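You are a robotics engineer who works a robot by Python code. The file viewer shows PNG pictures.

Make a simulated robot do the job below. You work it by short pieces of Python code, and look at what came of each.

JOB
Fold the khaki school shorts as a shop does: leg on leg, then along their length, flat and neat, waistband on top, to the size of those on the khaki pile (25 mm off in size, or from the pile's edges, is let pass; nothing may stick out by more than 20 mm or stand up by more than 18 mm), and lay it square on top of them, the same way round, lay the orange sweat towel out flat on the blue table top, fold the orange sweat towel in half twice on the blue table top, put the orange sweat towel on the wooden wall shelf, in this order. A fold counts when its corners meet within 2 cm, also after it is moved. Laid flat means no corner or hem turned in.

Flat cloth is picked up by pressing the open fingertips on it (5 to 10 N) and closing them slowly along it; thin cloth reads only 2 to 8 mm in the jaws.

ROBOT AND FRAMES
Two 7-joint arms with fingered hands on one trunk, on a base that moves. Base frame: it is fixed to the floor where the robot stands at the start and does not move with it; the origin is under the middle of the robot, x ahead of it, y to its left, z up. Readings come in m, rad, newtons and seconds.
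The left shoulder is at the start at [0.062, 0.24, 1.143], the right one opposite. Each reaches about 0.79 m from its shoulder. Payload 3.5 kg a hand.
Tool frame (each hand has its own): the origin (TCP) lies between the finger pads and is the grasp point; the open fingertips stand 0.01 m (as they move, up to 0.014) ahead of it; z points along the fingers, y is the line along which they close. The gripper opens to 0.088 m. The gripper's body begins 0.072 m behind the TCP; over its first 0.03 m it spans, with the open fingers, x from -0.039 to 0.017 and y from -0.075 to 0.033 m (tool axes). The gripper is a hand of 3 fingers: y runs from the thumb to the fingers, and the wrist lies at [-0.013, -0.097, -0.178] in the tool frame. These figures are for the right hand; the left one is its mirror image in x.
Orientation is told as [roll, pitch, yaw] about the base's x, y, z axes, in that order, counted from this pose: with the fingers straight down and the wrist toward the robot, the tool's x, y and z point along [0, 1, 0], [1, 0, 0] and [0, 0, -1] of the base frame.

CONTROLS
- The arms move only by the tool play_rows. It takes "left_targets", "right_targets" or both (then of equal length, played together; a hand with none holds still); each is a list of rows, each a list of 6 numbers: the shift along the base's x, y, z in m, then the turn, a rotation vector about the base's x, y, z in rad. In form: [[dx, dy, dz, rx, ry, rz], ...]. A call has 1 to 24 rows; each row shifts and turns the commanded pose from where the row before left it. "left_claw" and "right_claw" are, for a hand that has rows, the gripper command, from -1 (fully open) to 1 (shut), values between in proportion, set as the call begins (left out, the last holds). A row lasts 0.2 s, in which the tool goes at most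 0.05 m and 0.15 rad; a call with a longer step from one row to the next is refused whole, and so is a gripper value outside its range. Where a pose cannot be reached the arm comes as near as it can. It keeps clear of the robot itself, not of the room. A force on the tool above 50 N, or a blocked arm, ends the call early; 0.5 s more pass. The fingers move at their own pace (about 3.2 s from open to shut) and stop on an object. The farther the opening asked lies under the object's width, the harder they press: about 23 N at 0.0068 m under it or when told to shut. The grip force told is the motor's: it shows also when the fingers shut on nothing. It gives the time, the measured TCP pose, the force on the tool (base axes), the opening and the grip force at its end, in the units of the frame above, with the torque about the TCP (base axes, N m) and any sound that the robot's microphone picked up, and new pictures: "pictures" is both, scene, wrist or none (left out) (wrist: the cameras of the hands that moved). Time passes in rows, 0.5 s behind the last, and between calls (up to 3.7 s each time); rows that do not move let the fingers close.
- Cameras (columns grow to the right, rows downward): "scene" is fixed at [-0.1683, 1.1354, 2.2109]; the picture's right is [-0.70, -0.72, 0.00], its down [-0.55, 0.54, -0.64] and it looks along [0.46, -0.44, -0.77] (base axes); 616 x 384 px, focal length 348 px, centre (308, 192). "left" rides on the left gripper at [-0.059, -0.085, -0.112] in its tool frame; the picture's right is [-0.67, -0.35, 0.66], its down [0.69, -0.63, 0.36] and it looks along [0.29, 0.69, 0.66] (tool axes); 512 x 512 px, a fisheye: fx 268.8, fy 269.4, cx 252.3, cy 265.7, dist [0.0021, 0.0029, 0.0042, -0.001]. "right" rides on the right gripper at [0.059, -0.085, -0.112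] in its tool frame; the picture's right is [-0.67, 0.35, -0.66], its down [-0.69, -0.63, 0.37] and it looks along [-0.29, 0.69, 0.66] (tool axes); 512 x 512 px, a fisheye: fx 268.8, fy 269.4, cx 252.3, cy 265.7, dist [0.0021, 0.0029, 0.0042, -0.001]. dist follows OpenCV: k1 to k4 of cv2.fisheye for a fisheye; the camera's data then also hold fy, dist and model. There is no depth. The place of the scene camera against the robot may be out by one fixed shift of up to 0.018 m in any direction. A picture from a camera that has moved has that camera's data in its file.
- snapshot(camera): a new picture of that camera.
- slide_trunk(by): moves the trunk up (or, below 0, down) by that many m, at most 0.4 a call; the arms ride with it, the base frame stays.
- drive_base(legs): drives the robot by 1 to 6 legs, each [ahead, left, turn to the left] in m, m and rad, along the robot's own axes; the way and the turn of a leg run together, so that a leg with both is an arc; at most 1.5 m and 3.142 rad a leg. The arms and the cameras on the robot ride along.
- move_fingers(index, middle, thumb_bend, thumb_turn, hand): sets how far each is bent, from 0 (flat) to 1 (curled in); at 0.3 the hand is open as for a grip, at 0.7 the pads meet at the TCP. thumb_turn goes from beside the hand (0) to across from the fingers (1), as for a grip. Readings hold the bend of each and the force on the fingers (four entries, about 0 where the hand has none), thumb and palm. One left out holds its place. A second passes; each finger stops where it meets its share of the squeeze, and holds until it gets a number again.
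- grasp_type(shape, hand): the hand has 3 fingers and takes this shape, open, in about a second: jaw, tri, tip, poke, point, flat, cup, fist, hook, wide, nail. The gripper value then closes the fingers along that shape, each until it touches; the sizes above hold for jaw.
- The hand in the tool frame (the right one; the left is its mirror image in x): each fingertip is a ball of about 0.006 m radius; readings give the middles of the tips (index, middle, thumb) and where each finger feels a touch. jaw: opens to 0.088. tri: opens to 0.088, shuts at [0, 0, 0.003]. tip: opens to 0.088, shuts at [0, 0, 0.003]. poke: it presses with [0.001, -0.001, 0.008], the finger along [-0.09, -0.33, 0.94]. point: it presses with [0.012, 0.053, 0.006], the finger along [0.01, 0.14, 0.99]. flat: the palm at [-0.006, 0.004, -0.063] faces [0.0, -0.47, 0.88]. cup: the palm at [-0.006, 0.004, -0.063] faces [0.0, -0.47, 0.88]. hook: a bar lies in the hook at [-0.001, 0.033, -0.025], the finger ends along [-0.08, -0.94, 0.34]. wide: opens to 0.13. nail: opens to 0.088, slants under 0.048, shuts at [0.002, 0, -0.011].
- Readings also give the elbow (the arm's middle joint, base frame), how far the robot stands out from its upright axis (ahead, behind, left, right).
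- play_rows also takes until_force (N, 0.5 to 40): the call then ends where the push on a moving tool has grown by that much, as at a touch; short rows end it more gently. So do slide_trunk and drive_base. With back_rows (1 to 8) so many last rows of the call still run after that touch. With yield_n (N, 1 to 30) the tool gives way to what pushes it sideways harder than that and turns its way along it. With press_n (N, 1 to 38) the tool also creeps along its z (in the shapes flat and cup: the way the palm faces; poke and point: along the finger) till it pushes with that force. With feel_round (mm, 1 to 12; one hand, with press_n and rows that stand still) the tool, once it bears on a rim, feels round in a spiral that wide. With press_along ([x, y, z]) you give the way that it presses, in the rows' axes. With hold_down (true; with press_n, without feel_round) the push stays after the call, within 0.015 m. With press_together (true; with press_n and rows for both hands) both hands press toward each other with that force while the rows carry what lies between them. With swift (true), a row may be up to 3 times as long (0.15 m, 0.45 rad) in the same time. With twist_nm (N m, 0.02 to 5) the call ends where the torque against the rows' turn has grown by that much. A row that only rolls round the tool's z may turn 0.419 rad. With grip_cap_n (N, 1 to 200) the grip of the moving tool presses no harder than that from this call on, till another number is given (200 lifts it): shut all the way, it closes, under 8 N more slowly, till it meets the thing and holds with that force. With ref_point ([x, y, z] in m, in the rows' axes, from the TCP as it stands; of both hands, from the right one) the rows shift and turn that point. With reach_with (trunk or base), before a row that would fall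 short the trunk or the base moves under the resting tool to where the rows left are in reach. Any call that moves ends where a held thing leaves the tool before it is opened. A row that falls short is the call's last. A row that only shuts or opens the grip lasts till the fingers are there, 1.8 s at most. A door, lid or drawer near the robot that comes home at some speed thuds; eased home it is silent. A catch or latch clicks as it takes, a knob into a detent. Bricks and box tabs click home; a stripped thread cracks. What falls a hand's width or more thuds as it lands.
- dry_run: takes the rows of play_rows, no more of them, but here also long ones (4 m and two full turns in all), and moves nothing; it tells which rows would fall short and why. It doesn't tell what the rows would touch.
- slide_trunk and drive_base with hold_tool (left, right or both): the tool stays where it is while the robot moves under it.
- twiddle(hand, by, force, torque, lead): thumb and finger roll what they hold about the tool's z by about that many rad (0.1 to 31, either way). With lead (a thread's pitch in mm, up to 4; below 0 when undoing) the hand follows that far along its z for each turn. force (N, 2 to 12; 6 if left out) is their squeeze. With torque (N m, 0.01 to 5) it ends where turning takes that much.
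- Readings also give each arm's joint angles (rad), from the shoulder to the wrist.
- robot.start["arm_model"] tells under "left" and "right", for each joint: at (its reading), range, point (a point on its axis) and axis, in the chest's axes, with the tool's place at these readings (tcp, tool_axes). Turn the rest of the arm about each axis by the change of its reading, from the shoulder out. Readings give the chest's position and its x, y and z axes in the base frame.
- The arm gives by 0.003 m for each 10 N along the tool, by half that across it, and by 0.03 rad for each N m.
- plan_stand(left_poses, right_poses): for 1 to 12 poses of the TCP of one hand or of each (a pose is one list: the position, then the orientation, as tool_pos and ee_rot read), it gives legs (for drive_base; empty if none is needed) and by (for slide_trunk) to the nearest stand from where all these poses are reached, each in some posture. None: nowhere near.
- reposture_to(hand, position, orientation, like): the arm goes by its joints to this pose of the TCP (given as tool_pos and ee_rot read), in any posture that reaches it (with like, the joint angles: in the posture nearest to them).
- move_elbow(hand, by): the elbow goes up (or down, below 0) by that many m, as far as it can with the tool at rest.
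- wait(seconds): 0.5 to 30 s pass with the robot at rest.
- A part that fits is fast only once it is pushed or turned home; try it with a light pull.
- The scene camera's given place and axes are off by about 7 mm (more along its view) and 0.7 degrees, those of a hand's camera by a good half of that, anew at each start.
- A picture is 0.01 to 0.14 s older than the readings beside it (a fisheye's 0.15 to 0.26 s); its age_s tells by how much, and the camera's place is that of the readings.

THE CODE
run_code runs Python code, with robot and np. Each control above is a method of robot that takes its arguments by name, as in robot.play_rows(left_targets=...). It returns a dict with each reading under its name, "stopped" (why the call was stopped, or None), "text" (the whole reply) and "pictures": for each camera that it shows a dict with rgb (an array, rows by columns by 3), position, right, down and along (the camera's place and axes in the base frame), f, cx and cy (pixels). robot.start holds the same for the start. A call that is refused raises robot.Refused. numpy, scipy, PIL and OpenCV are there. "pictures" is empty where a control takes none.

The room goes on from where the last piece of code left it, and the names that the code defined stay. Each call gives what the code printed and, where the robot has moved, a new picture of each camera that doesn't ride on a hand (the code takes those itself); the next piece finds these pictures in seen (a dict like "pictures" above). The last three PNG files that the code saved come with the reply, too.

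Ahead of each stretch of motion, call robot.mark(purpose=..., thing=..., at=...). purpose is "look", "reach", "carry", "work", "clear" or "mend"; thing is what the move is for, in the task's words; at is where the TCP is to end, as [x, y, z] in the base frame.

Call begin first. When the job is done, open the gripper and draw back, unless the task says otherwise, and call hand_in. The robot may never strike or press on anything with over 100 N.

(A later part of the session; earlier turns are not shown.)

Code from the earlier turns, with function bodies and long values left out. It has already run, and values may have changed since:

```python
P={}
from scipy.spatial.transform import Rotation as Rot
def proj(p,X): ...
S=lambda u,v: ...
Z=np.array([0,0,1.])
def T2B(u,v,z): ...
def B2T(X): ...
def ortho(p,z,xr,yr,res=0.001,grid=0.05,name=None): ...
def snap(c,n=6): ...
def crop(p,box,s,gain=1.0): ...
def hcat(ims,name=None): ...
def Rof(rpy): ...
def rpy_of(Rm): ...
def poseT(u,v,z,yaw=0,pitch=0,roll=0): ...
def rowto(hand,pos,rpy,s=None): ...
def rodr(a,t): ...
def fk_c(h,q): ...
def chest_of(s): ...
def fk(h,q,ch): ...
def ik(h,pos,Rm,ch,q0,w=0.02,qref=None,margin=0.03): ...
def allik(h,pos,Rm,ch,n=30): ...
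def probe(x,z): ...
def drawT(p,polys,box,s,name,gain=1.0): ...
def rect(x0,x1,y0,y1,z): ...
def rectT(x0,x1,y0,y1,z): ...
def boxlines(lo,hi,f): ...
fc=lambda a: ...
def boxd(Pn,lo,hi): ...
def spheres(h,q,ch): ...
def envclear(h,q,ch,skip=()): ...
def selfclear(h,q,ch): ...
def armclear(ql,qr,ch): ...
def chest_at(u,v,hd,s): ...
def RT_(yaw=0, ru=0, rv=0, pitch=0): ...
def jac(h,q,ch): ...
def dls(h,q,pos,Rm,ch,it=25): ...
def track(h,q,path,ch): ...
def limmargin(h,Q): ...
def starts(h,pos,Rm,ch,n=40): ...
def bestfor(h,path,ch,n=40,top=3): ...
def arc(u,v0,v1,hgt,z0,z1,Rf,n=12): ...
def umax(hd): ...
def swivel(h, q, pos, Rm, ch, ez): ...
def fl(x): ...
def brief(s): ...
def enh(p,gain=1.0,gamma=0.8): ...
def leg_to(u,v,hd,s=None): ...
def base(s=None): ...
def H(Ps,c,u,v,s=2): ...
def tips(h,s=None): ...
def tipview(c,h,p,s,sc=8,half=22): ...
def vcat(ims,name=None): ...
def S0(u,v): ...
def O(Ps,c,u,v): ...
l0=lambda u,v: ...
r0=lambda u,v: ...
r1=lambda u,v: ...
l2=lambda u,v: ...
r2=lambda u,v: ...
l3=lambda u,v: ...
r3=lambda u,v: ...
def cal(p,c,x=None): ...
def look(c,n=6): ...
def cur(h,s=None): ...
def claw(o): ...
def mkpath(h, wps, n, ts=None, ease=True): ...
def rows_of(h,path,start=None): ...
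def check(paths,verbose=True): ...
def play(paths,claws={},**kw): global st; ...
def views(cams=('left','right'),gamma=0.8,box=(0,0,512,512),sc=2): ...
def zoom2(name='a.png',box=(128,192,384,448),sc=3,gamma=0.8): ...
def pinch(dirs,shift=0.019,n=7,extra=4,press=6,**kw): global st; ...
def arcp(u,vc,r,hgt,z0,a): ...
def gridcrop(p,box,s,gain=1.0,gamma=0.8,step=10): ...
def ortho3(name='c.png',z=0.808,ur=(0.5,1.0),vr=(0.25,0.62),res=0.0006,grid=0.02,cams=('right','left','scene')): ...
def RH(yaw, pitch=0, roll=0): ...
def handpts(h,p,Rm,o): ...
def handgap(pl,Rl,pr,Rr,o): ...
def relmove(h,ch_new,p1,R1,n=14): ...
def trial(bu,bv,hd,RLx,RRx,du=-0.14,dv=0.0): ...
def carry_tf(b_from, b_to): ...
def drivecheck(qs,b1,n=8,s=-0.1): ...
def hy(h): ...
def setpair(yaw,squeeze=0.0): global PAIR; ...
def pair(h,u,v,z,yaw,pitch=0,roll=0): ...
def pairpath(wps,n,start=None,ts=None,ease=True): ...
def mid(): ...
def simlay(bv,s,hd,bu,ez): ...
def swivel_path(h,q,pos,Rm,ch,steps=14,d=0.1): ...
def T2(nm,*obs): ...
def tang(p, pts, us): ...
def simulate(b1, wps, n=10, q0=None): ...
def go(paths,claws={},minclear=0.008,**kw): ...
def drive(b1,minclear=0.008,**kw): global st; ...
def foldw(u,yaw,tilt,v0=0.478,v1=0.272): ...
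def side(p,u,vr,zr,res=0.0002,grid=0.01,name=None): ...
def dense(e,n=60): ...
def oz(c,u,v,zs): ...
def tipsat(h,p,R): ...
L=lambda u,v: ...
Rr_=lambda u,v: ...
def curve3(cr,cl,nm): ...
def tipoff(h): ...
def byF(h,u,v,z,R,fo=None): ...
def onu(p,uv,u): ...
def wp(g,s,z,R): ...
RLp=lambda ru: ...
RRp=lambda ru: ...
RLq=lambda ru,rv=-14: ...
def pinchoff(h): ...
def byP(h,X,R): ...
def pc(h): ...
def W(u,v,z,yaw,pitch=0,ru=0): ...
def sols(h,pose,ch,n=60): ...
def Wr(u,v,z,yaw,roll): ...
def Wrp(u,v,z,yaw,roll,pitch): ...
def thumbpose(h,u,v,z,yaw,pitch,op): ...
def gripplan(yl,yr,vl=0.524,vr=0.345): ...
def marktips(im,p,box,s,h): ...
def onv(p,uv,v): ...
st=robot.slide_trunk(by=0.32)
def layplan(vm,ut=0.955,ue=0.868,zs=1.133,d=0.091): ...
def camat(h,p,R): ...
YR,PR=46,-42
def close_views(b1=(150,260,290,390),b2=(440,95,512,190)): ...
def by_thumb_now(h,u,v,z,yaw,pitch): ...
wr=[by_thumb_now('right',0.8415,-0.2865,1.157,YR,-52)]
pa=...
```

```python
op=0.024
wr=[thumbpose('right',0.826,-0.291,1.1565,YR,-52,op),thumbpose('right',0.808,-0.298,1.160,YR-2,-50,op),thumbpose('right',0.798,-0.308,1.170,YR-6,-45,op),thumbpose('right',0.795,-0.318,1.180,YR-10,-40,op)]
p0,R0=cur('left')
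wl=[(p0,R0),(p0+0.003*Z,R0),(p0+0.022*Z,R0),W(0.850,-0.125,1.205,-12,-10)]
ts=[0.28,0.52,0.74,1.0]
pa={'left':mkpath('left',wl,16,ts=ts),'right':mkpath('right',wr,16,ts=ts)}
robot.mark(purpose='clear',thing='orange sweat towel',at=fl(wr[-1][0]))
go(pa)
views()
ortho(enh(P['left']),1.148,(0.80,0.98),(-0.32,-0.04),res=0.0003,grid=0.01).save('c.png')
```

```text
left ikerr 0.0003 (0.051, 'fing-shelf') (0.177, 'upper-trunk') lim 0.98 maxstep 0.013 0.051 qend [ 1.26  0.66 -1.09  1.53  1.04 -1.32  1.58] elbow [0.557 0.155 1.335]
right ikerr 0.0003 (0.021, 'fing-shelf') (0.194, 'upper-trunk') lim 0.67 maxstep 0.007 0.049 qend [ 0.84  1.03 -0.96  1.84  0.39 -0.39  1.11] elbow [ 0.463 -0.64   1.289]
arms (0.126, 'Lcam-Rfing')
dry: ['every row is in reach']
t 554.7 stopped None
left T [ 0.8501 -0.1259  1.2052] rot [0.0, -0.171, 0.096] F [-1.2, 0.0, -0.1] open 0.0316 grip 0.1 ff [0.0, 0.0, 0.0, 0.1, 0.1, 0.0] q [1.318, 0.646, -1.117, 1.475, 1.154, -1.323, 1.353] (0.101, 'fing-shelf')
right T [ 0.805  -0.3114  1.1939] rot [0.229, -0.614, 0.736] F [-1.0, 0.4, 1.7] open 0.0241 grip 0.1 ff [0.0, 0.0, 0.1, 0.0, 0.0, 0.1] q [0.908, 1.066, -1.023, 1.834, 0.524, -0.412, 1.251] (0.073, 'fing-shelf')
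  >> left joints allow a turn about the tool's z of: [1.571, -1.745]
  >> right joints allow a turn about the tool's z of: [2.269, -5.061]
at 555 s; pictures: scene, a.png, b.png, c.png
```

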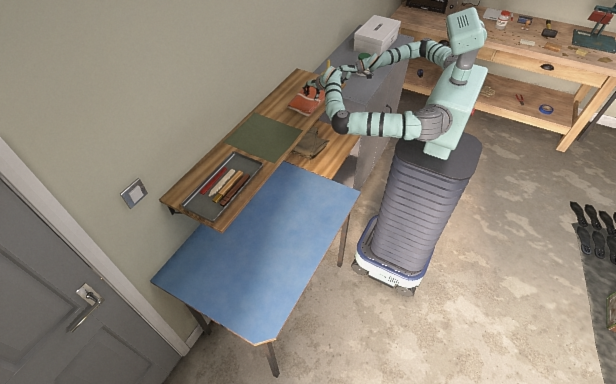

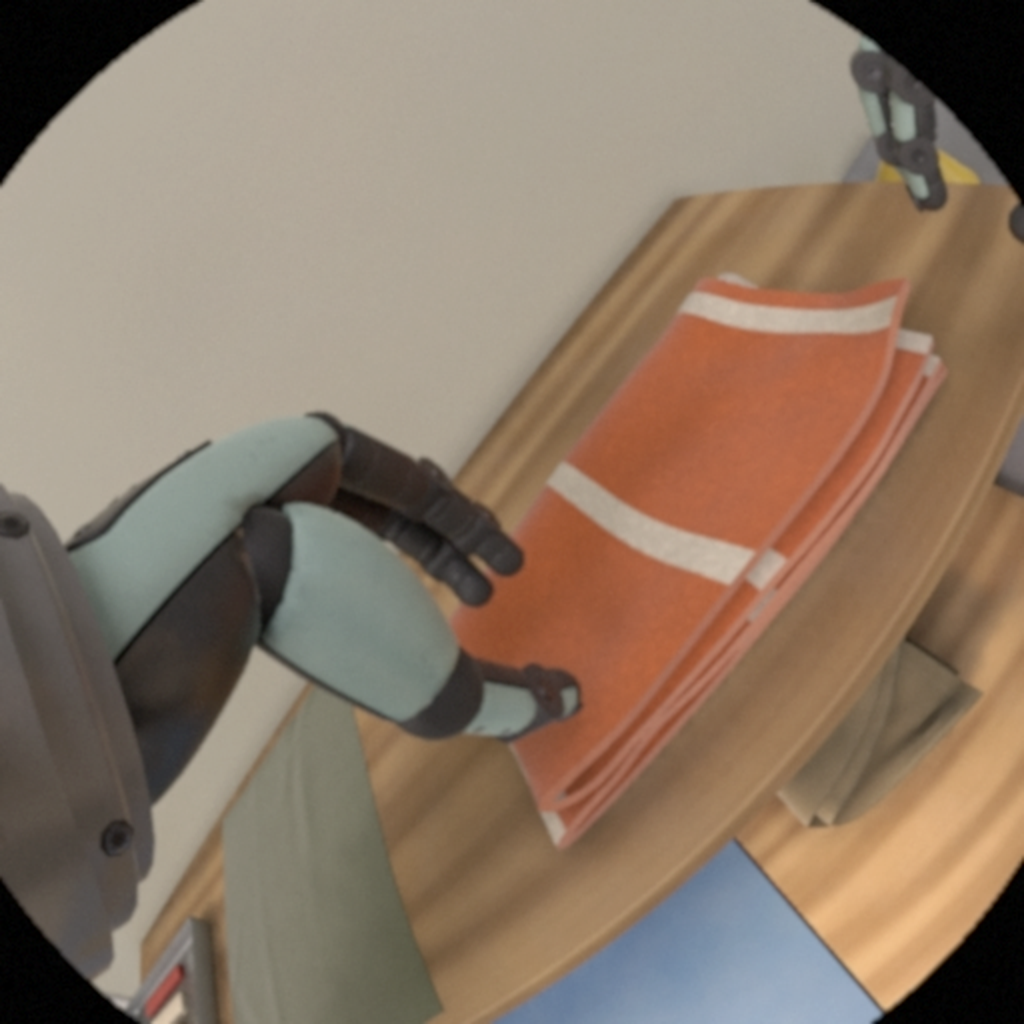

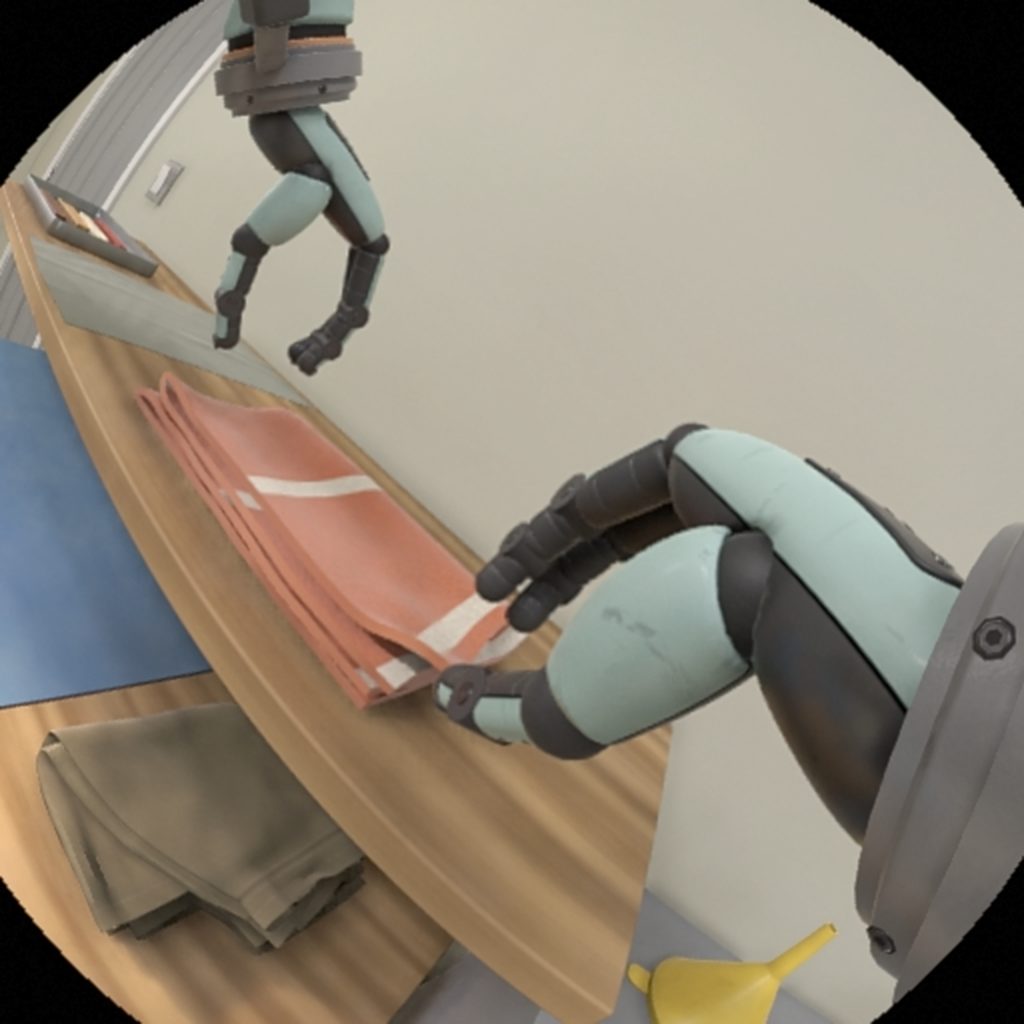

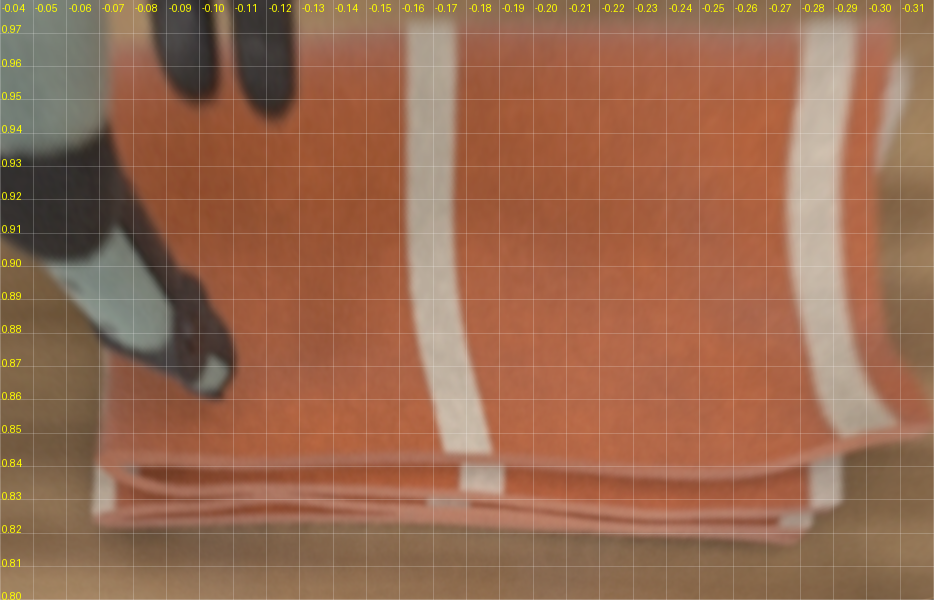

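```python
print(st['text'][-900:])
P['right']=look('right',10); P['left']=look('left',10)
Rm=cur('right')[1]; print('angle to commanded',Rot.from_matrix(Rm.T@wr[-1][1]).as_rotvec(), 'cam pos from st',np.round(cur('right')[0]+Rm@np.array([0.059,-0.085,-0.112]),4),'cam',np.round(P['right']['position'],4))
hcat([gridcrop(P['right'],(165,300,255,365),10),gridcrop(P['left'],(425,130,485,195),12)],'a.png')
hcat([gridcrop(P['right'],(60,178,120,238),12),gridcrop(P['left'],(255,375,315,435),12)],'b.png')
```

```text
5]
right_tool_pos: [0.8613, -0.0564, 1.1939]
right_ee_rot: [0.229, -0.614, 0.736]
right_contact_force: [-1.0, 0.4, 1.7]
right_ft_torque: [-0.11, 0.01, -0.08]
right_opening: 0.0241
right_finger_force: 0.1
right_shape: jaw
right_bend: [0.6, 0.6, 0.58, 1.0]
right_finger forces: [0.0, 0.0, 0.1, 0.0, 0.0, 0.1]
right_fingertips: [[0.0054, 0.0175, 0.0025], [-0.0088, 0.0165, 0.0028], [0.0001, -0.0185, 0.0017]]
right_joint angles: [0.908, 1.066, -1.023, 1.834, 0.524, -0.412, 1.251]
right_elbow: [0.637, -0.472, 1.309]
left joints allow a turn about the tool's z of: [1.571, -1.745]
right joints allow a turn about the tool's z of: [2.269, -5.061]
trunk travel left (down, up): [-0.444, 0.01]
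robot x, y, heading: [0.2863, -0.0984, 0.305]
stands out: [0.66, 0.26, 0.4, 0.53]
chest position: [0.264, -0.1081, 1.3703]
chest axes: [[0.9535, 0.3012, -0.0032], [-0.3012, 0.9535, 0.0007], [0.0033, 0.0003, 1.0]]
angle to commanded [-0.0024 -0.0017 -0.0011] cam pos from st [ 0.7323 -0.1313  1.2255] cam [ 0.7423 -0.1231  1.2451]
at 555 s; pictures: a.png, b.png
```

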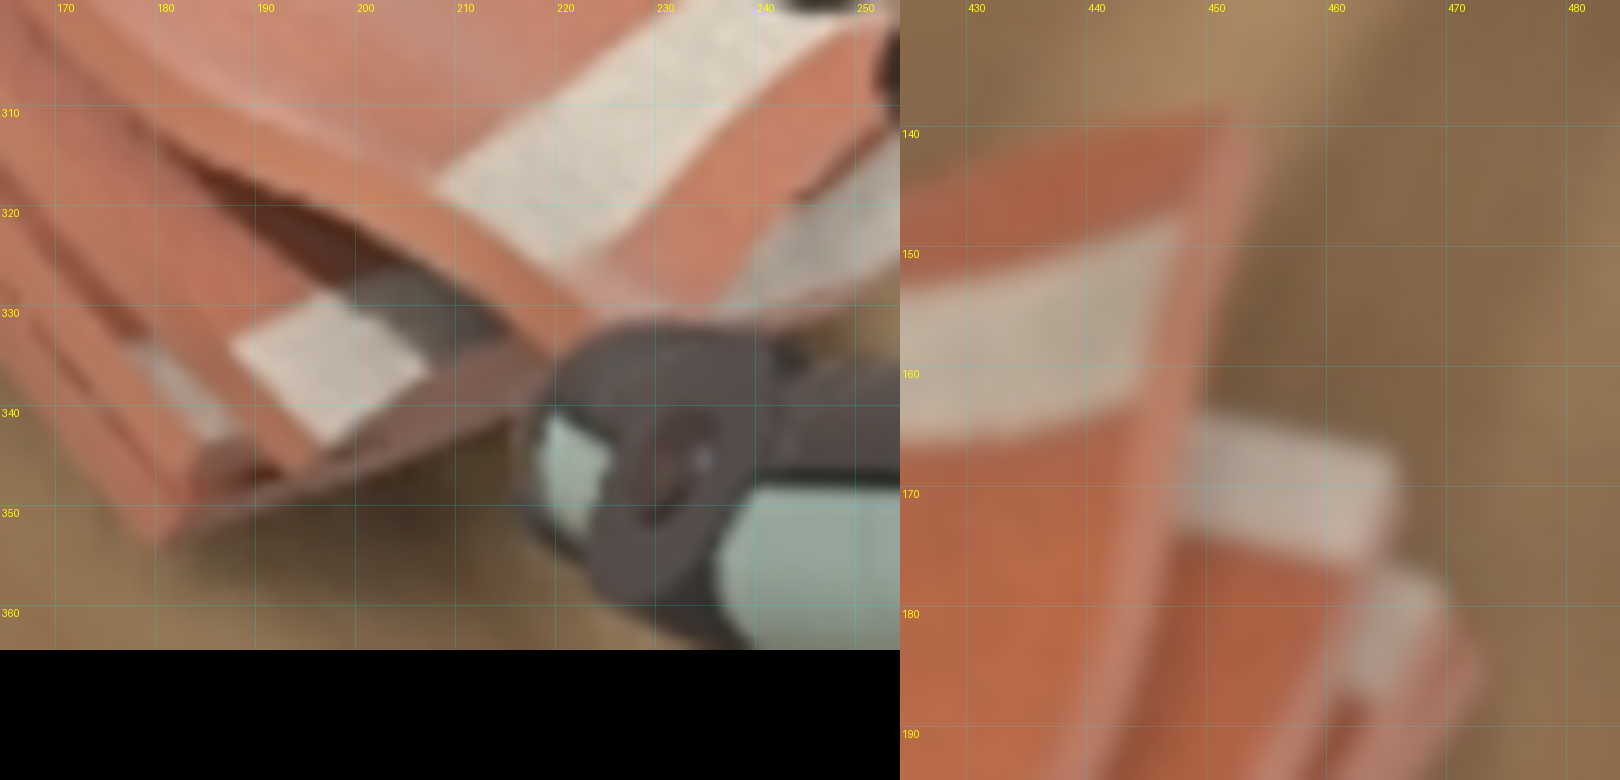

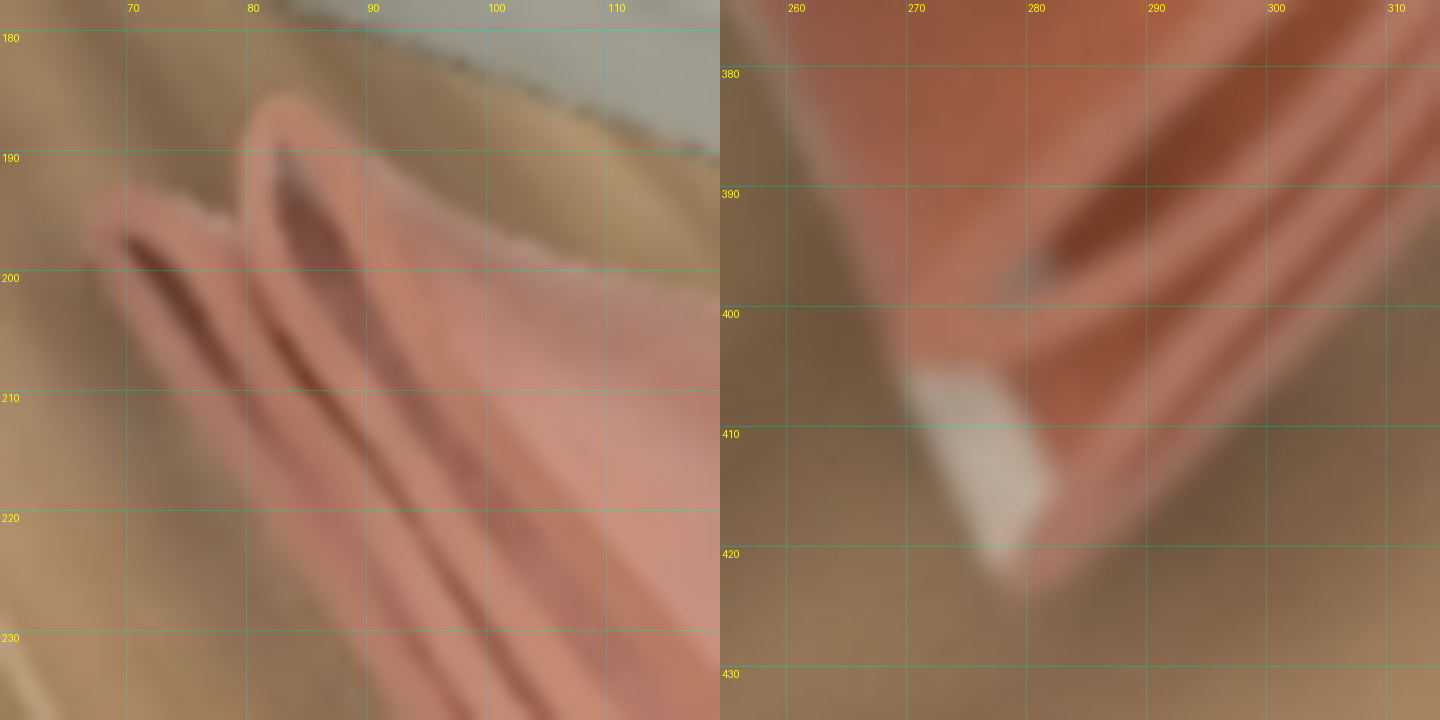

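```python
print(YR, len(wr))
print(np.round(Rof(st['right_ee_rot']),3)); print(np.round(wr[-1][1],3)); print(np.round(RT_(36,0,0,-40),3))
print(np.round(B2T(wr[-1][0]),4), np.round(B2T(st['right_tool_pos']),4))
s=robot.snapshot(camera='right')['pictures']['right']
A=np.array([s['right'],s['down'],s['along']]).T
At=np.array([[-0.67,0.35,-0.66],[-0.69,-0.63,0.37],[-0.29,0.69,0.66]]).T
print(np.round(A@np.linalg.inv(At),3), s['position'])
print(np.round(fk('right',np.array(st['right_joint angles']),chest_of(st))[1],3))
```

```text
46 4
[[-0.803  0.458  0.381]
 [ 0.596  0.616  0.516]
 [ 0.002  0.641 -0.768]]
[[-0.803  0.457  0.383]
 [ 0.596  0.615  0.516]
 [ 0.     0.643 -0.766]]
[[-0.817  0.297  0.494]
 [ 0.545  0.676  0.496]
 [-0.187  0.674 -0.714]]
[ 0.8051 -0.311   1.1942] [ 0.805  -0.3114  1.1939]
[[-0.748  0.607  0.261]
 [ 0.63   0.553  0.548]
 [ 0.184  0.574 -0.79 ]] [ 0.7362 -0.1271  1.2454]
[[-0.752  0.605  0.263]
 [ 0.633  0.548  0.547]
 [ 0.186  0.578 -0.795]]
at 555 s; pictures: none, as the robot has not moved
```

```python
R0=np.array([[0.,1,0],[1,0,0],[0,0,-1]])
print(np.round(Rof(st['right_ee_rot']),3)); print(np.round(RT_(0),3))
C4=T2('L4 (stripe edge)',Rr_(219.5,329.5),L(450,148.5))
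T2('L4 (stripe inner)',Rr_(206.5,320.5),L(446.3,163))
C3=T2('L3',Rr_(195.5,345.5),L(465.8,167.5))
C2=T2('L2',Rr_(184.5,346.5),L(470,179.5))
C1=T2('L1',Rr_(181,352.5),L(472.7,185.5))
K2=T2('top crease',Rr_(82.7,187),L(271,402)); K1=T2('bottom crease',Rr_(68.3,195.5),L(279.5,422.5))
oz('left',453.5,140,(1.155,1.160,1.165,1.17))
print(np.round([B2T(t) for t in tips('left')],4)); print(np.round([B2T(t) for t in tips('right')],4))
```

```text
[[-0.751  0.606  0.263]
 [ 0.634  0.549  0.545]
 [ 0.186  0.576 -0.796]]
[[-0.299  0.954  0.   ]
 [ 0.954  0.299  0.   ]
 [ 0.     0.    -1.   ]]
L4 (stripe edge) [ 0.841 -0.296  1.161] [0.0002 0.0002]
L4 (stripe inner) [ 0.84  -0.284  1.158] [0.0009 0.0009]
L3 [ 0.83  -0.294  1.145] [0.0011 0.0011]
L2 [ 0.826 -0.289  1.14 ] [0.0004 0.0004]
L1 [ 0.825 -0.289  1.134] [0.0002 0.0002]
top crease [ 0.838 -0.074  1.154] [0. 0.]
bottom crease [ 0.833 -0.06   1.133] [0.0006 0.0006]
left (453.5, 140) [(np.float64(0.8462), np.float64(-0.3119), np.float64(1.155)), (np.float64(0.8424), np.float64(-0.3066), np.float64(1.16)), (np.float64(0.8386), np.float64(-0.3014), np.float64(1.165)), (np.float64(0.8348), np.float64(-0.2961), np.float64(1.17))]
[[ 0.8725 -0.1353  1.2052]
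 [ 0.8743 -0.1219  1.2065]
 [ 0.8274 -0.1205  1.1977]]
[[ 0.8162 -0.2998  1.203 ]
 [ 0.8231 -0.3118  1.1995]
 [ 0.7919 -0.3169  1.1819]]
at 555 s; pictures: none, as the robot has not moved
```

```python
YL,PL=-50,-42
wl=[thumbpose('left',0.826,-0.075,1.190,-30,-25,0.036),thumbpose('left',0.838,-0.046,1.153,YL,PL,0.036)]
wr=[thumbpose('right',0.793,-0.305,1.178,30,-36,0.04),thumbpose('right',0.797,-0.292,1.172,24,-34,0.046)]
pa={'left':mkpath('left',wl,14,ts=[0.5,1.0]),'right':mkpath('right',wr,14,ts=[0.5,1.0])}
robot.mark(purpose='mend',thing='orange sweat towel',at=fl(wl[-1][0]))
go(pa,{'left':0.036,'right':0.046})
def left_views(b1=(40,140,150,250),b2=(230,250,370,390)):
    print(np.round([B2T(t) for t in tips('left')],4)); print(np.round([B2T(t) for t in tips('right')],4))
    P['right']=look('right',8); P['left']=look('left',8)
    hcat([marktips(gridcrop(P['right'],b1,8),P['right'],b1,8,'left'),marktips(gridcrop(P['left'],b2,7),P['left'],b2,7,'left')],'a.png')
left_views()
hcat([crop(enh(P['right']),(0,0,512,512),2),crop(enh(P['left']),(0,0,512,512),2)],'b.png')
```

```text
left ikerr 0.0003 (0.035, 'fing-shelf') (0.179, 'upper-trunk') lim 0.86 maxstep 0.007 0.085 qend [ 1.29  0.98 -1.64  1.41  0.91  0.39  0.46] elbow [0.518 0.233 1.367]
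right ikerr 0.0003 (0.067, 'fing-shelf') (0.209, 'upper-trunk') lim 0.65 maxstep 0.003 0.036 qend [ 0.93  0.89 -1.    1.85  0.46 -0.85  1.34] elbow [ 0.496 -0.604  1.284]
arms (0.142, 'Lcam-Rfing')
dry: ['every row is in reach']
t 558.7 stopped None
left T [ 0.8482 -0.0579  1.1715] rot [0.003, -0.738, -0.571] F [1.2, 0.1, 0.6] open 0.0336 grip 0.0 ff [0.0, 0.1, 0.1, 0.0, 0.0, 0.0] q [1.255, 0.988, -1.567, 1.435, 0.86, 0.344, 0.494] (0.037, 'fing-shelf')
right T [ 0.8177 -0.2826  1.1913] rot [-0.004, -0.597, 0.726] F [0.9, 0.3, 1.1] open 0.0449 grip 0.0 ff [0.0, 0.1, 0.1, 0.0, 0.0, 0.1] q [0.941, 0.908, -1.007, 1.864, 0.45, -0.848, 1.36] (0.069, 'fing-shelf')
  >> left joints allow a turn about the tool's z of: [4.712, -0.175]
  >> right joints allow a turn about the tool's z of: [2.094, -5.411]
[[ 0.8576 -0.0766  1.1841]
 [ 0.8676 -0.0667  1.1848]
 [ 0.8375 -0.0456  1.1529]]
[[ 0.8391 -0.2674  1.205 ]
 [ 0.8457 -0.2808  1.205 ]
 [ 0.7967 -0.2923  1.1728]]
at 559 s; pictures: scene, a.png
```

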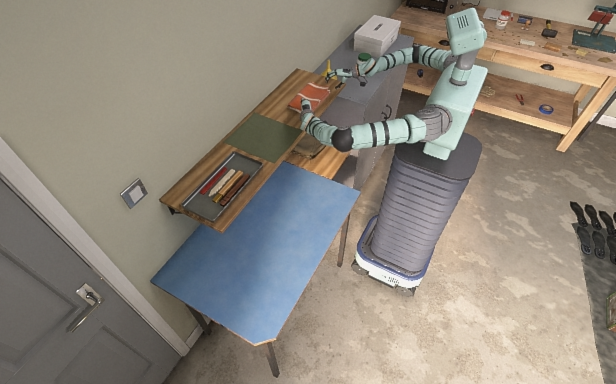

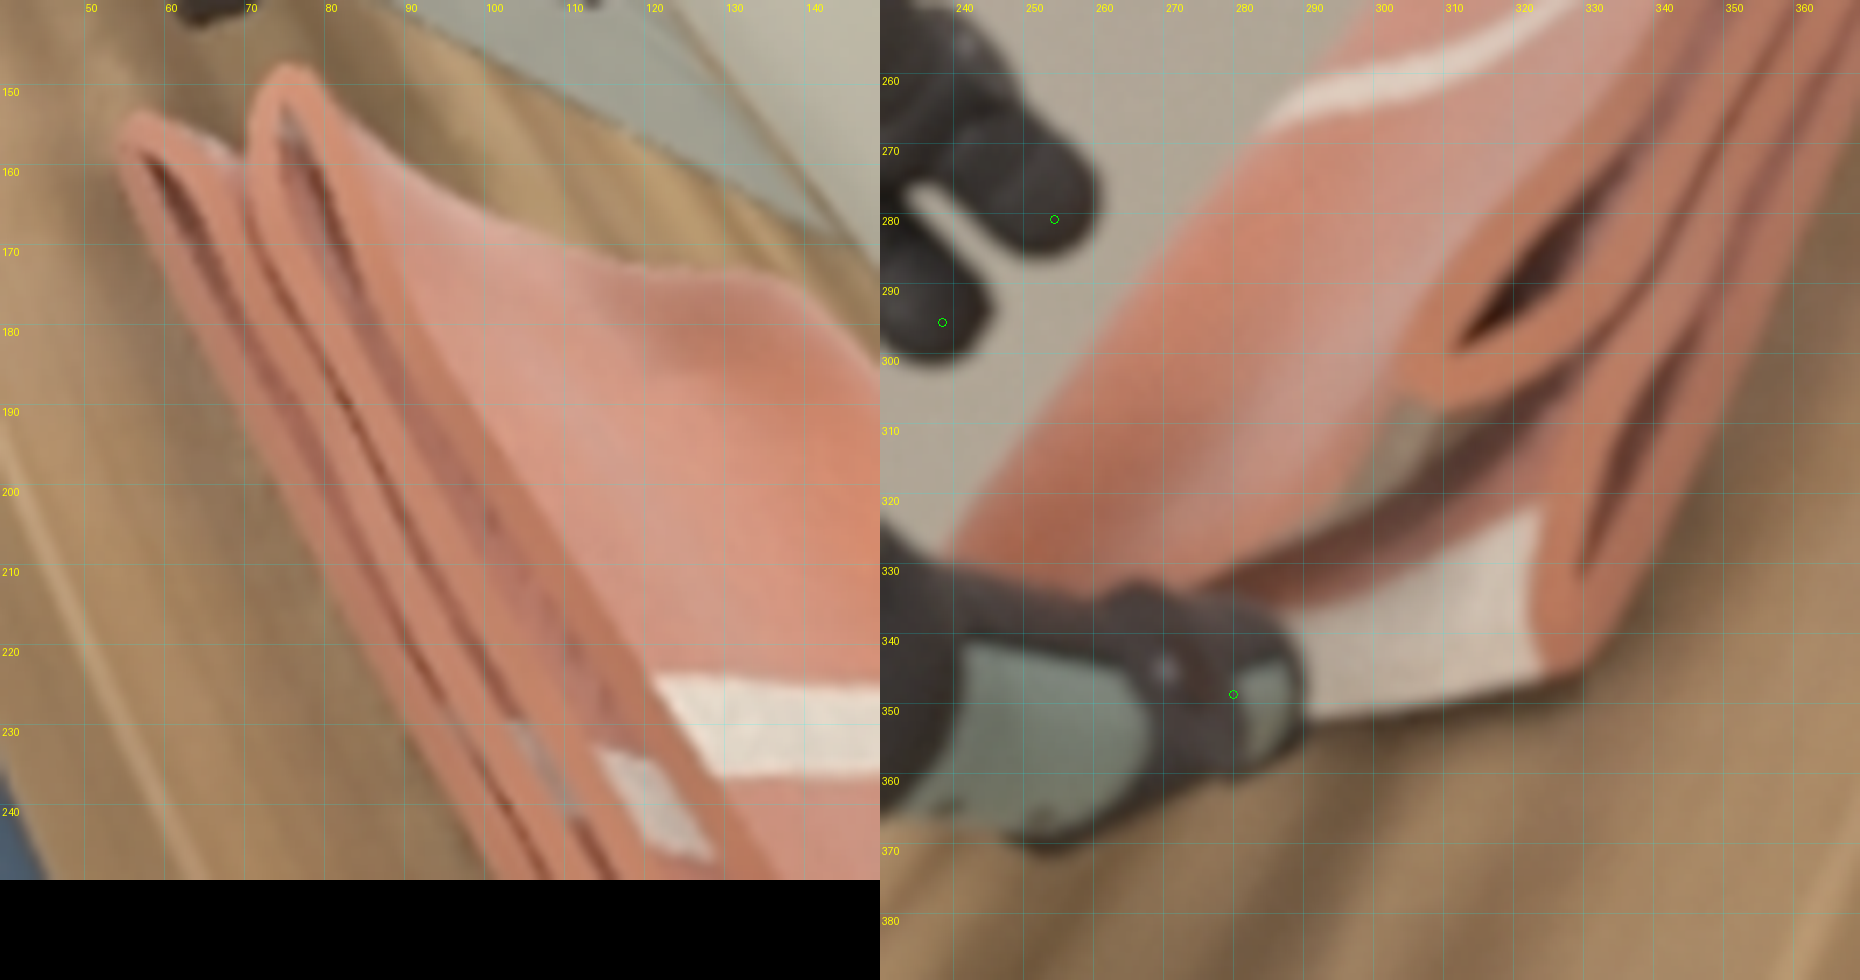

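```python
K2=T2('top crease tip',Rr_(75.3,149.5),L(306.5,304)); K1=T2('bottom crease tip',Rr_(55.5,155.5),L(327,342.5))
T2('top hollow tip',Rr_(75,153),L(311.5,299.5)); T2('bottom hollow tip',Rr_(57.5,158.5),L(330,332))
T2('bottom top at stripe end',Rr_(69,158.5),L(324,322))
for nm,uv,us in (('top crease further in',(295,322),(0.85,0.855,0.86)),('top crease further in',(280,330),(0.86,0.87,0.88)),('stripe inner edge',(300,334),(0.845,0.85,0.86)),('bottom edge',(295,352),(0.84,0.85,0.86))):
    print(nm,uv,[np.round(B2T(onu(P['left'],uv,u)),3).tolist() for u in us])
print(np.round(B2T(P['left']['position']),3))
hcat([crop(enh(P['right']),(0,0,512,512),2),crop(enh(P['left']),(0,0,512,512),2)]).save('b.png')
```

```text
top crease tip [ 0.836 -0.076  1.155] [0.0001 0.0001]
bottom crease tip [ 0.83  -0.063  1.136] [0.0005 0.0005]
top hollow tip [ 0.836 -0.081  1.154] [0.0005 0.0005]
bottom hollow tip [ 0.83  -0.069  1.137] [0.0001 0.0001]
bottom top at stripe end [ 0.837 -0.075  1.142] [0.0019 0.0019]
top crease further in (295, 322) [[0.85, -0.071, 1.15], [0.855, -0.074, 1.149], [0.86, -0.077, 1.147]]
top crease further in (280, 330) [[0.86, -0.065, 1.152], [0.87, -0.07, 1.149], [0.88, -0.076, 1.146]]
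stripe inner edge (300, 334) [[0.845, -0.064, 1.145], [0.85, -0.067, 1.143], [0.86, -0.073, 1.14]]
bottom edge (295, 352) [[0.84, -0.051, 1.144], [0.85, -0.056, 1.14], [0.86, -0.061, 1.136]]
[0.717 0.009 1.195]
at 559 s; pictures: none, as the robot has not moved
```

```python
opl=0.0336
wl=[thumbpose('left',0.841,-0.057,1.1465,YL,PL,opl),thumbpose('left',0.843,-0.0675,1.1468,YL,PL,opl),thumbpose('left',0.8435,-0.072,1.1490,YL,PL,opl),thumbpose('left',0.8445,-0.077,1.1545,YL,PL,opl),thumbpose('left',0.845,-0.081,1.157,YL,PL,opl)]
pa={'left':mkpath('left',wl,12,ts=[0.25,0.48,0.65,0.85,1.0],ease=False)}
go(pa)
left_views()
```

```text
left ikerr 0.0002 (0.028, 'fing-shelf') (0.203, 'upper-trunk') lim 0.99 maxstep 0.005 0.002 qend [ 1.26  0.91 -1.52  1.4   0.9   0.27  0.48] elbow [0.527 0.219 1.35 ]
arms (0.161, 'Lfing-Rfing')
dry: ['every row is in reach']
t 561.6 stopped None
left T [ 0.8552 -0.0935  1.1745] rot [0.003, -0.738, -0.571] F [0.5, 0.1, 2.2] open 0.0336 grip 0.1 ff [0.1, 0.0, 0.0, 0.0, 0.0, 0.0] q [1.241, 0.908, -1.496, 1.41, 0.906, 0.248, 0.471] (0.04, 'fing-shelf')
right T [ 0.8176 -0.2828  1.1915] rot [-0.004, -0.597, 0.726] F [0.2, 0.5, 0.5] open 0.0449 grip 0.2 ff [0.0, 0.0, 0.0, 0.0, 0.0, 0.0] q [0.941, 0.908, -1.005, 1.866, 0.452, -0.848, 1.358] (0.07, 'fing-shelf')
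  >> left joints allow a turn about the tool's z of: [1.745, 0.0]
[[ 0.8646 -0.1123  1.1871]
 [ 0.8746 -0.1024  1.1878]
 [ 0.8445 -0.0812  1.1559]]
[[ 0.839  -0.2677  1.2052]
 [ 0.8456 -0.2811  1.2052]
 [ 0.7966 -0.2926  1.173 ]]
at 562 s; pictures: scene, a.png
```

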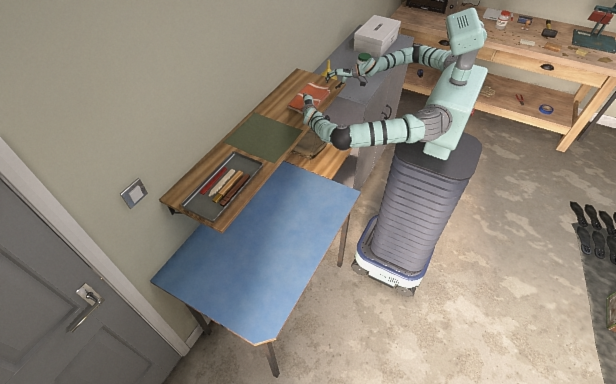

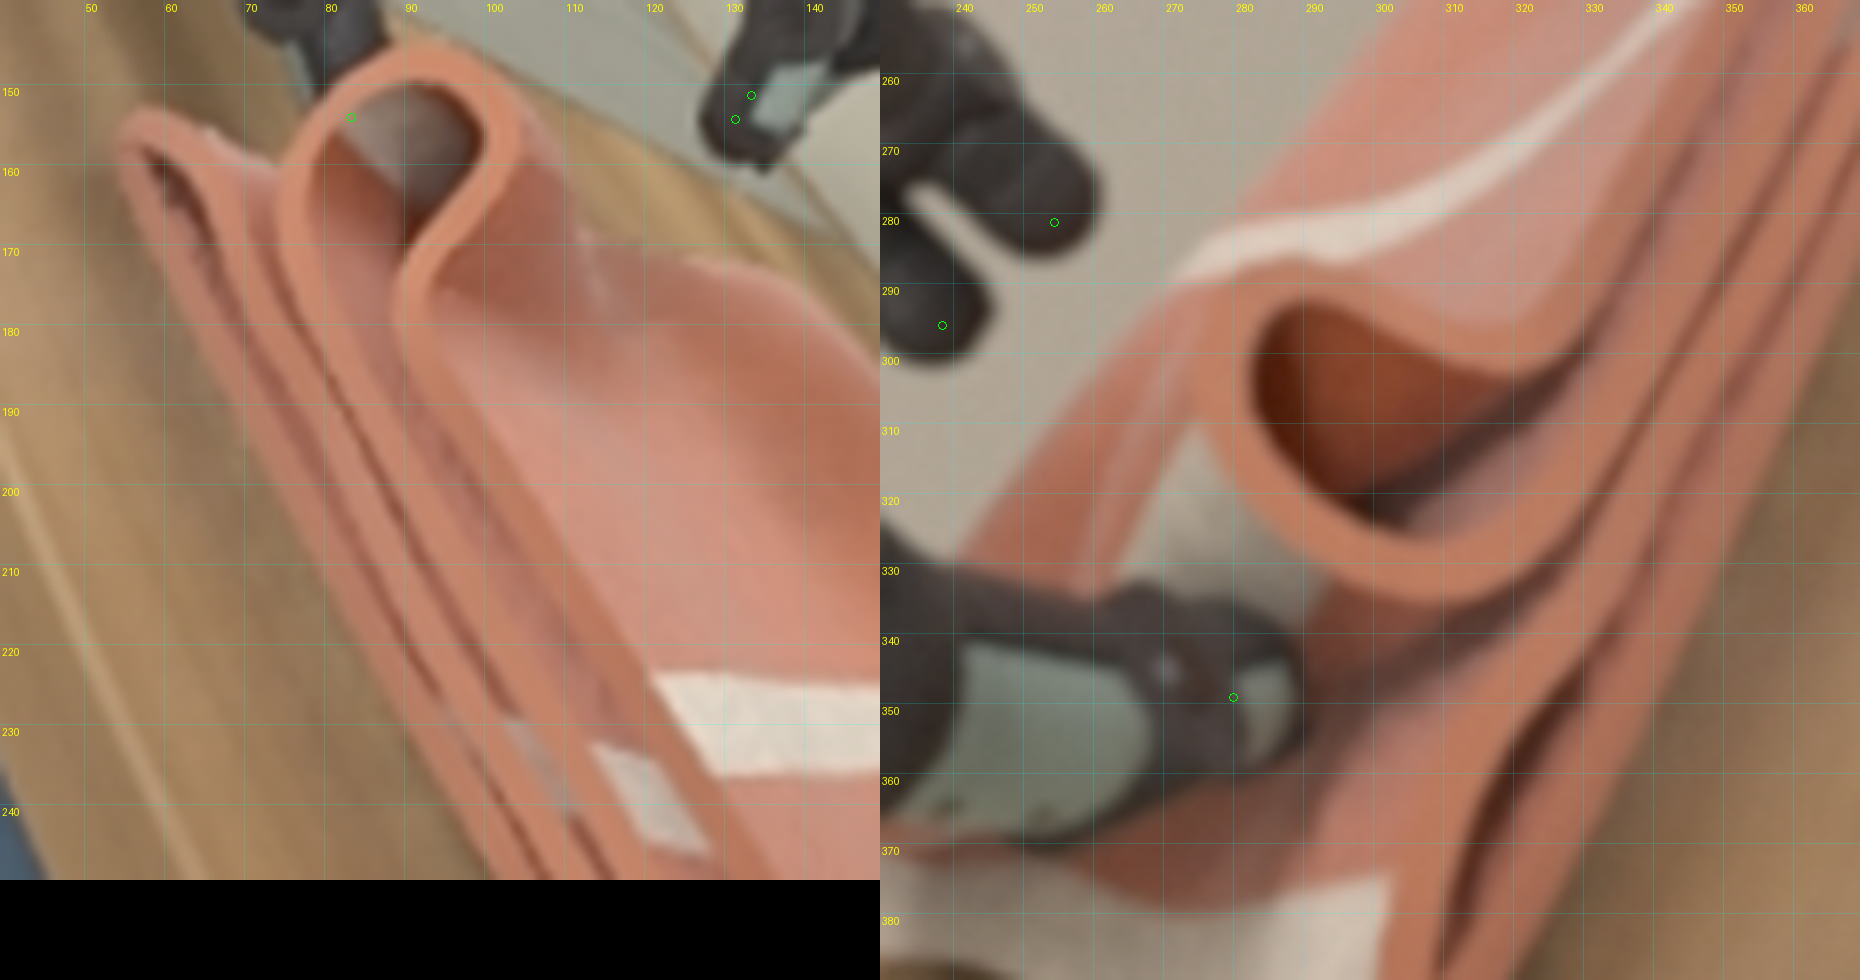

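```python
T2('loop top',Rr_(93,147),L(279,297)); T2('loop right',Rr_(102,158),L(292,289)); T2('L4 base',Rr_(91,177),L(319,299.5)); T2('L3 base',Rr_(75.5,167),L(310,331))
YL2,PL2=-60,-29
wl=[thumbpose('left',0.8445,-0.080,1.156,YL2,PL2,opl)]
wr=[thumbpose('right',0.810,-0.284,1.163,24,-31,0.045)]
pa={'left':mkpath('left',wl,6),'right':mkpath('right',wr,6)}
if go(pa):
    P['left']=look('left',4); P['right']=look('right',4)
    hcat([gridcrop(P['right'],(40,140,170,270),6),gridcrop(P['left'],(220,240,360,380),6)],'b.png')
    wl=[thumbpose('left',0.8445,-0.079,1.1575,YL2,PL2,0.006)]
    pa={'left':mkpath('left',wl,5,ease=False)+wl*4}
    go(pa,{'left':0.0},grip_cap_n=9)
left_views(b1=(40,140,170,270))
gridcrop(P['right'],(170,270,290,380),9).save('c.png')
```

```text
loop top [ 0.835 -0.098  1.174] [0.0015 0.0015]
loop right [ 0.84  -0.11   1.171] [0.0002 0.0002]
L4 base [ 0.838 -0.117  1.155] [0.0005 0.0005]
L3 base [ 0.835 -0.096  1.149] [0.0017 0.0017]
left ikerr 0.0001 (0.039, 'fing-shelf') (0.177, 'upper-trunk') lim 0.48 maxstep 0.001 0.062 qend [ 1.64  0.77 -2.09  1.22  0.63  0.56  0.92] elbow [0.557 0.16  1.429]
right ikerr 0.0001 (0.056, 'fing-shelf') (0.205, 'upper-trunk') lim 0.67 maxstep 0.004 0.012 qend [ 1.    0.86 -1.06  1.76  0.53 -0.84  1.31] elbow [ 0.51  -0.591  1.292]
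arms (0.134, 'Lfing-Rfing')
dry: ['every row is in reach']
t 563.8 stopped None
left T [ 0.8534 -0.0959  1.1695] rot [-0.007, -0.499, -0.742] F [1.3, -1.2, 1.8] open 0.0336 grip 0.1 ff [0.0, 0.1, 0.0, 0.0, 0.0, 0.0] q [1.648, 0.778, -2.089, 1.232, 0.63, 0.552, 0.932] (0.049, 'fing-shelf')
right T [ 0.8315 -0.2746  1.1804] rot [-0.005, -0.541, 0.728] F [0.5, 0.1, 1.8] open 0.0449 grip 0.1 ff [0.0, 0.0, 0.0, 0.0, 0.0, 0.0] q [1.0, 0.864, -1.051, 1.775, 0.529, -0.84, 1.312] (0.058, 'fing-shelf')
  >> left joints allow a turn about the tool's z of: [0.873, -2.443]
  >> right joints allow a turn about the tool's z of: [2.094, -5.411]
left ikerr 0.0001 (0.042, 'fing-shelf') (0.177, 'upper-trunk') lim 0.48 maxstep 0.003 0.002 qend [ 1.62  0.81 -2.07  1.25  0.63  0.56  0.89] elbow [0.553 0.171 1.427]
arms (0.138, 'Lfing-Rfing')
dry: ['every row is in reach']
t 566.1 stopped None
left T [ 0.8485 -0.0859  1.1651] rot [0.002, -0.508, -0.747] F [0.8, -2.1, 0.4] open 0.0 grip 9.4 ff [0.0, 0.0, 0.0, 0.0, 0.0, 0.0] q [1.623, 0.813, -2.068, 1.262, 0.628, 0.548, 0.892] (0.043, 'fing-shelf')
right T [ 0.8316 -0.2745  1.1804] rot [-0.005, -0.541, 0.728] F [0.4, 0.0, 1.7] open 0.0449 grip 0.0 ff [0.1, 0.1, 0.1, 0.1, 0.1, 0.0] q [1.0, 0.864, -1.051, 1.775, 0.529, -0.84, 1.312] (0.059, 'fing-shelf')
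  >> left_mean force: [0.81, -1.9, 0.38]
  >> right_mean force: [0.45, 0.03, 1.72]
  >> left joints allow a turn about the tool's z of: [0.873, -0.349]
[[ 0.8486 -0.0931  1.1632]
 [ 0.8593 -0.0857  1.1635]
 [ 0.8465 -0.0792  1.1574]]
[[ 0.8536 -0.259   1.1927]
 [ 0.8602 -0.2725  1.1926]
 [ 0.8096 -0.2848  1.1632]]
at 566 s; pictures: scene, b.png, c.png
```

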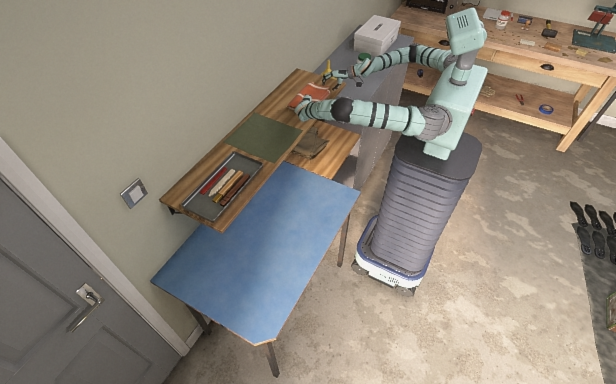

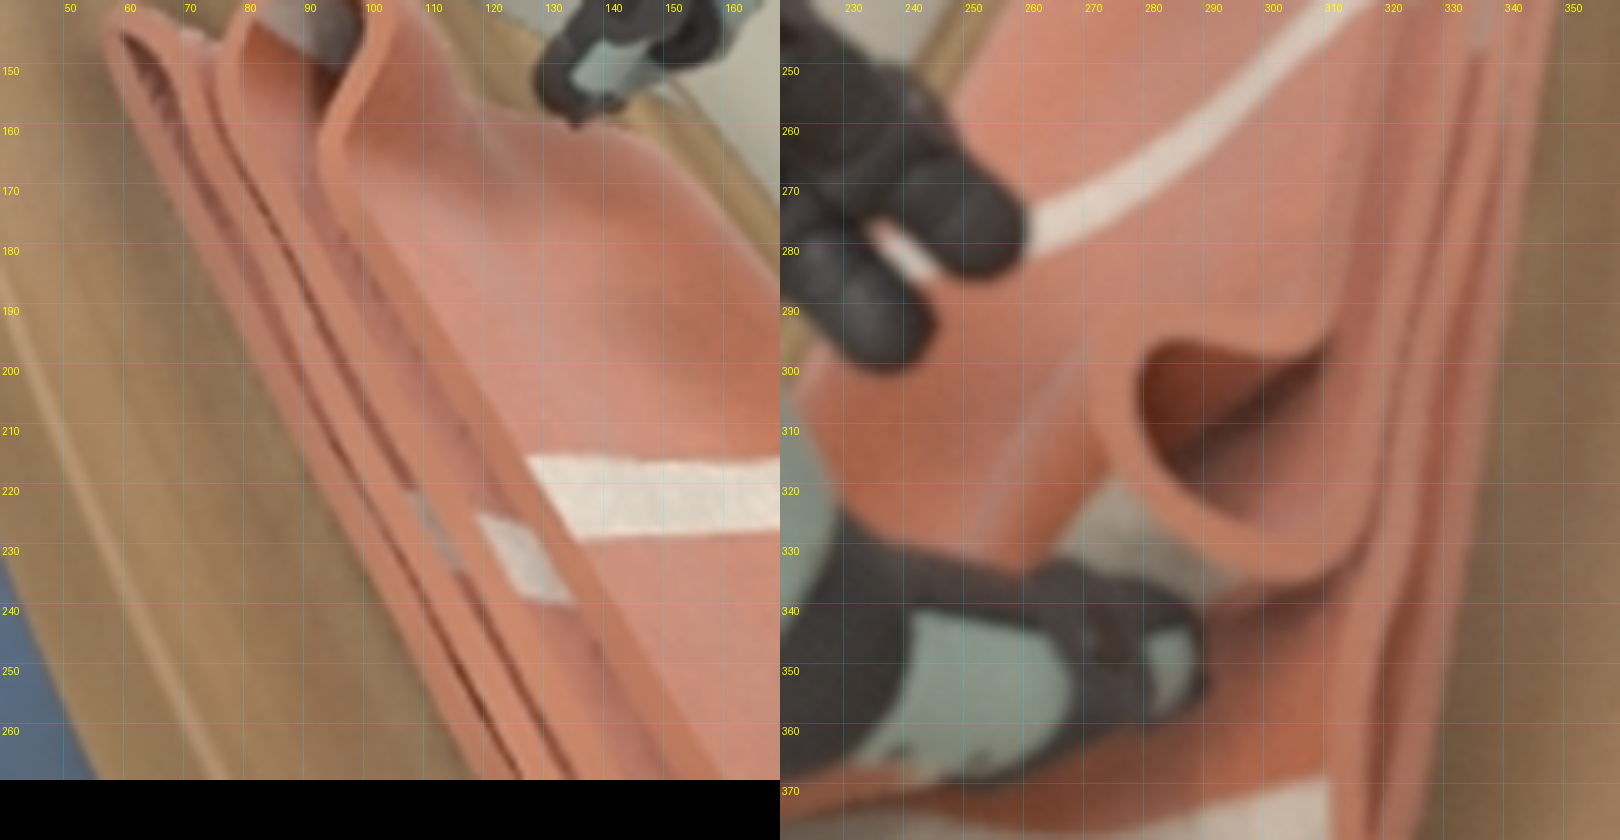

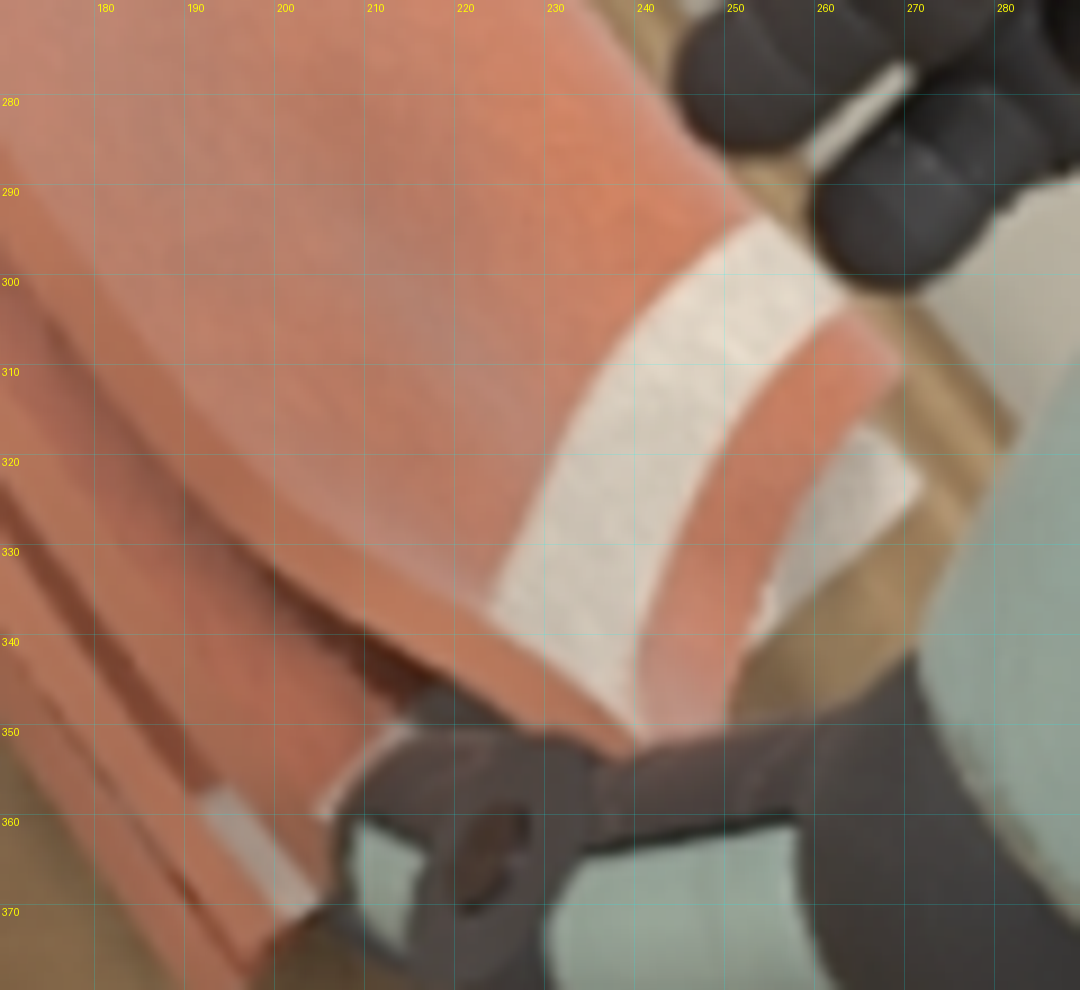

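```python
P['right']=look('right',8); P['left']=look('left',8)
hcat([gridcrop(P['right'],(40,110,170,240),7),gridcrop(P['left'],(220,250,360,390),6)],'a.png')
crop(enh(P['left']),(0,0,512,512),2).save('b.png')
uv=proj(P['left'],C3); print(uv); x,y=int(uv[0]),int(uv[1])
gridcrop(P['left'],(x-35,max(y-30,0),x+25,y+40),14).save('c.png')
```

```text
[342.3562 169.5237]
at 566 s; pictures: a.png, b.png, c.png
```

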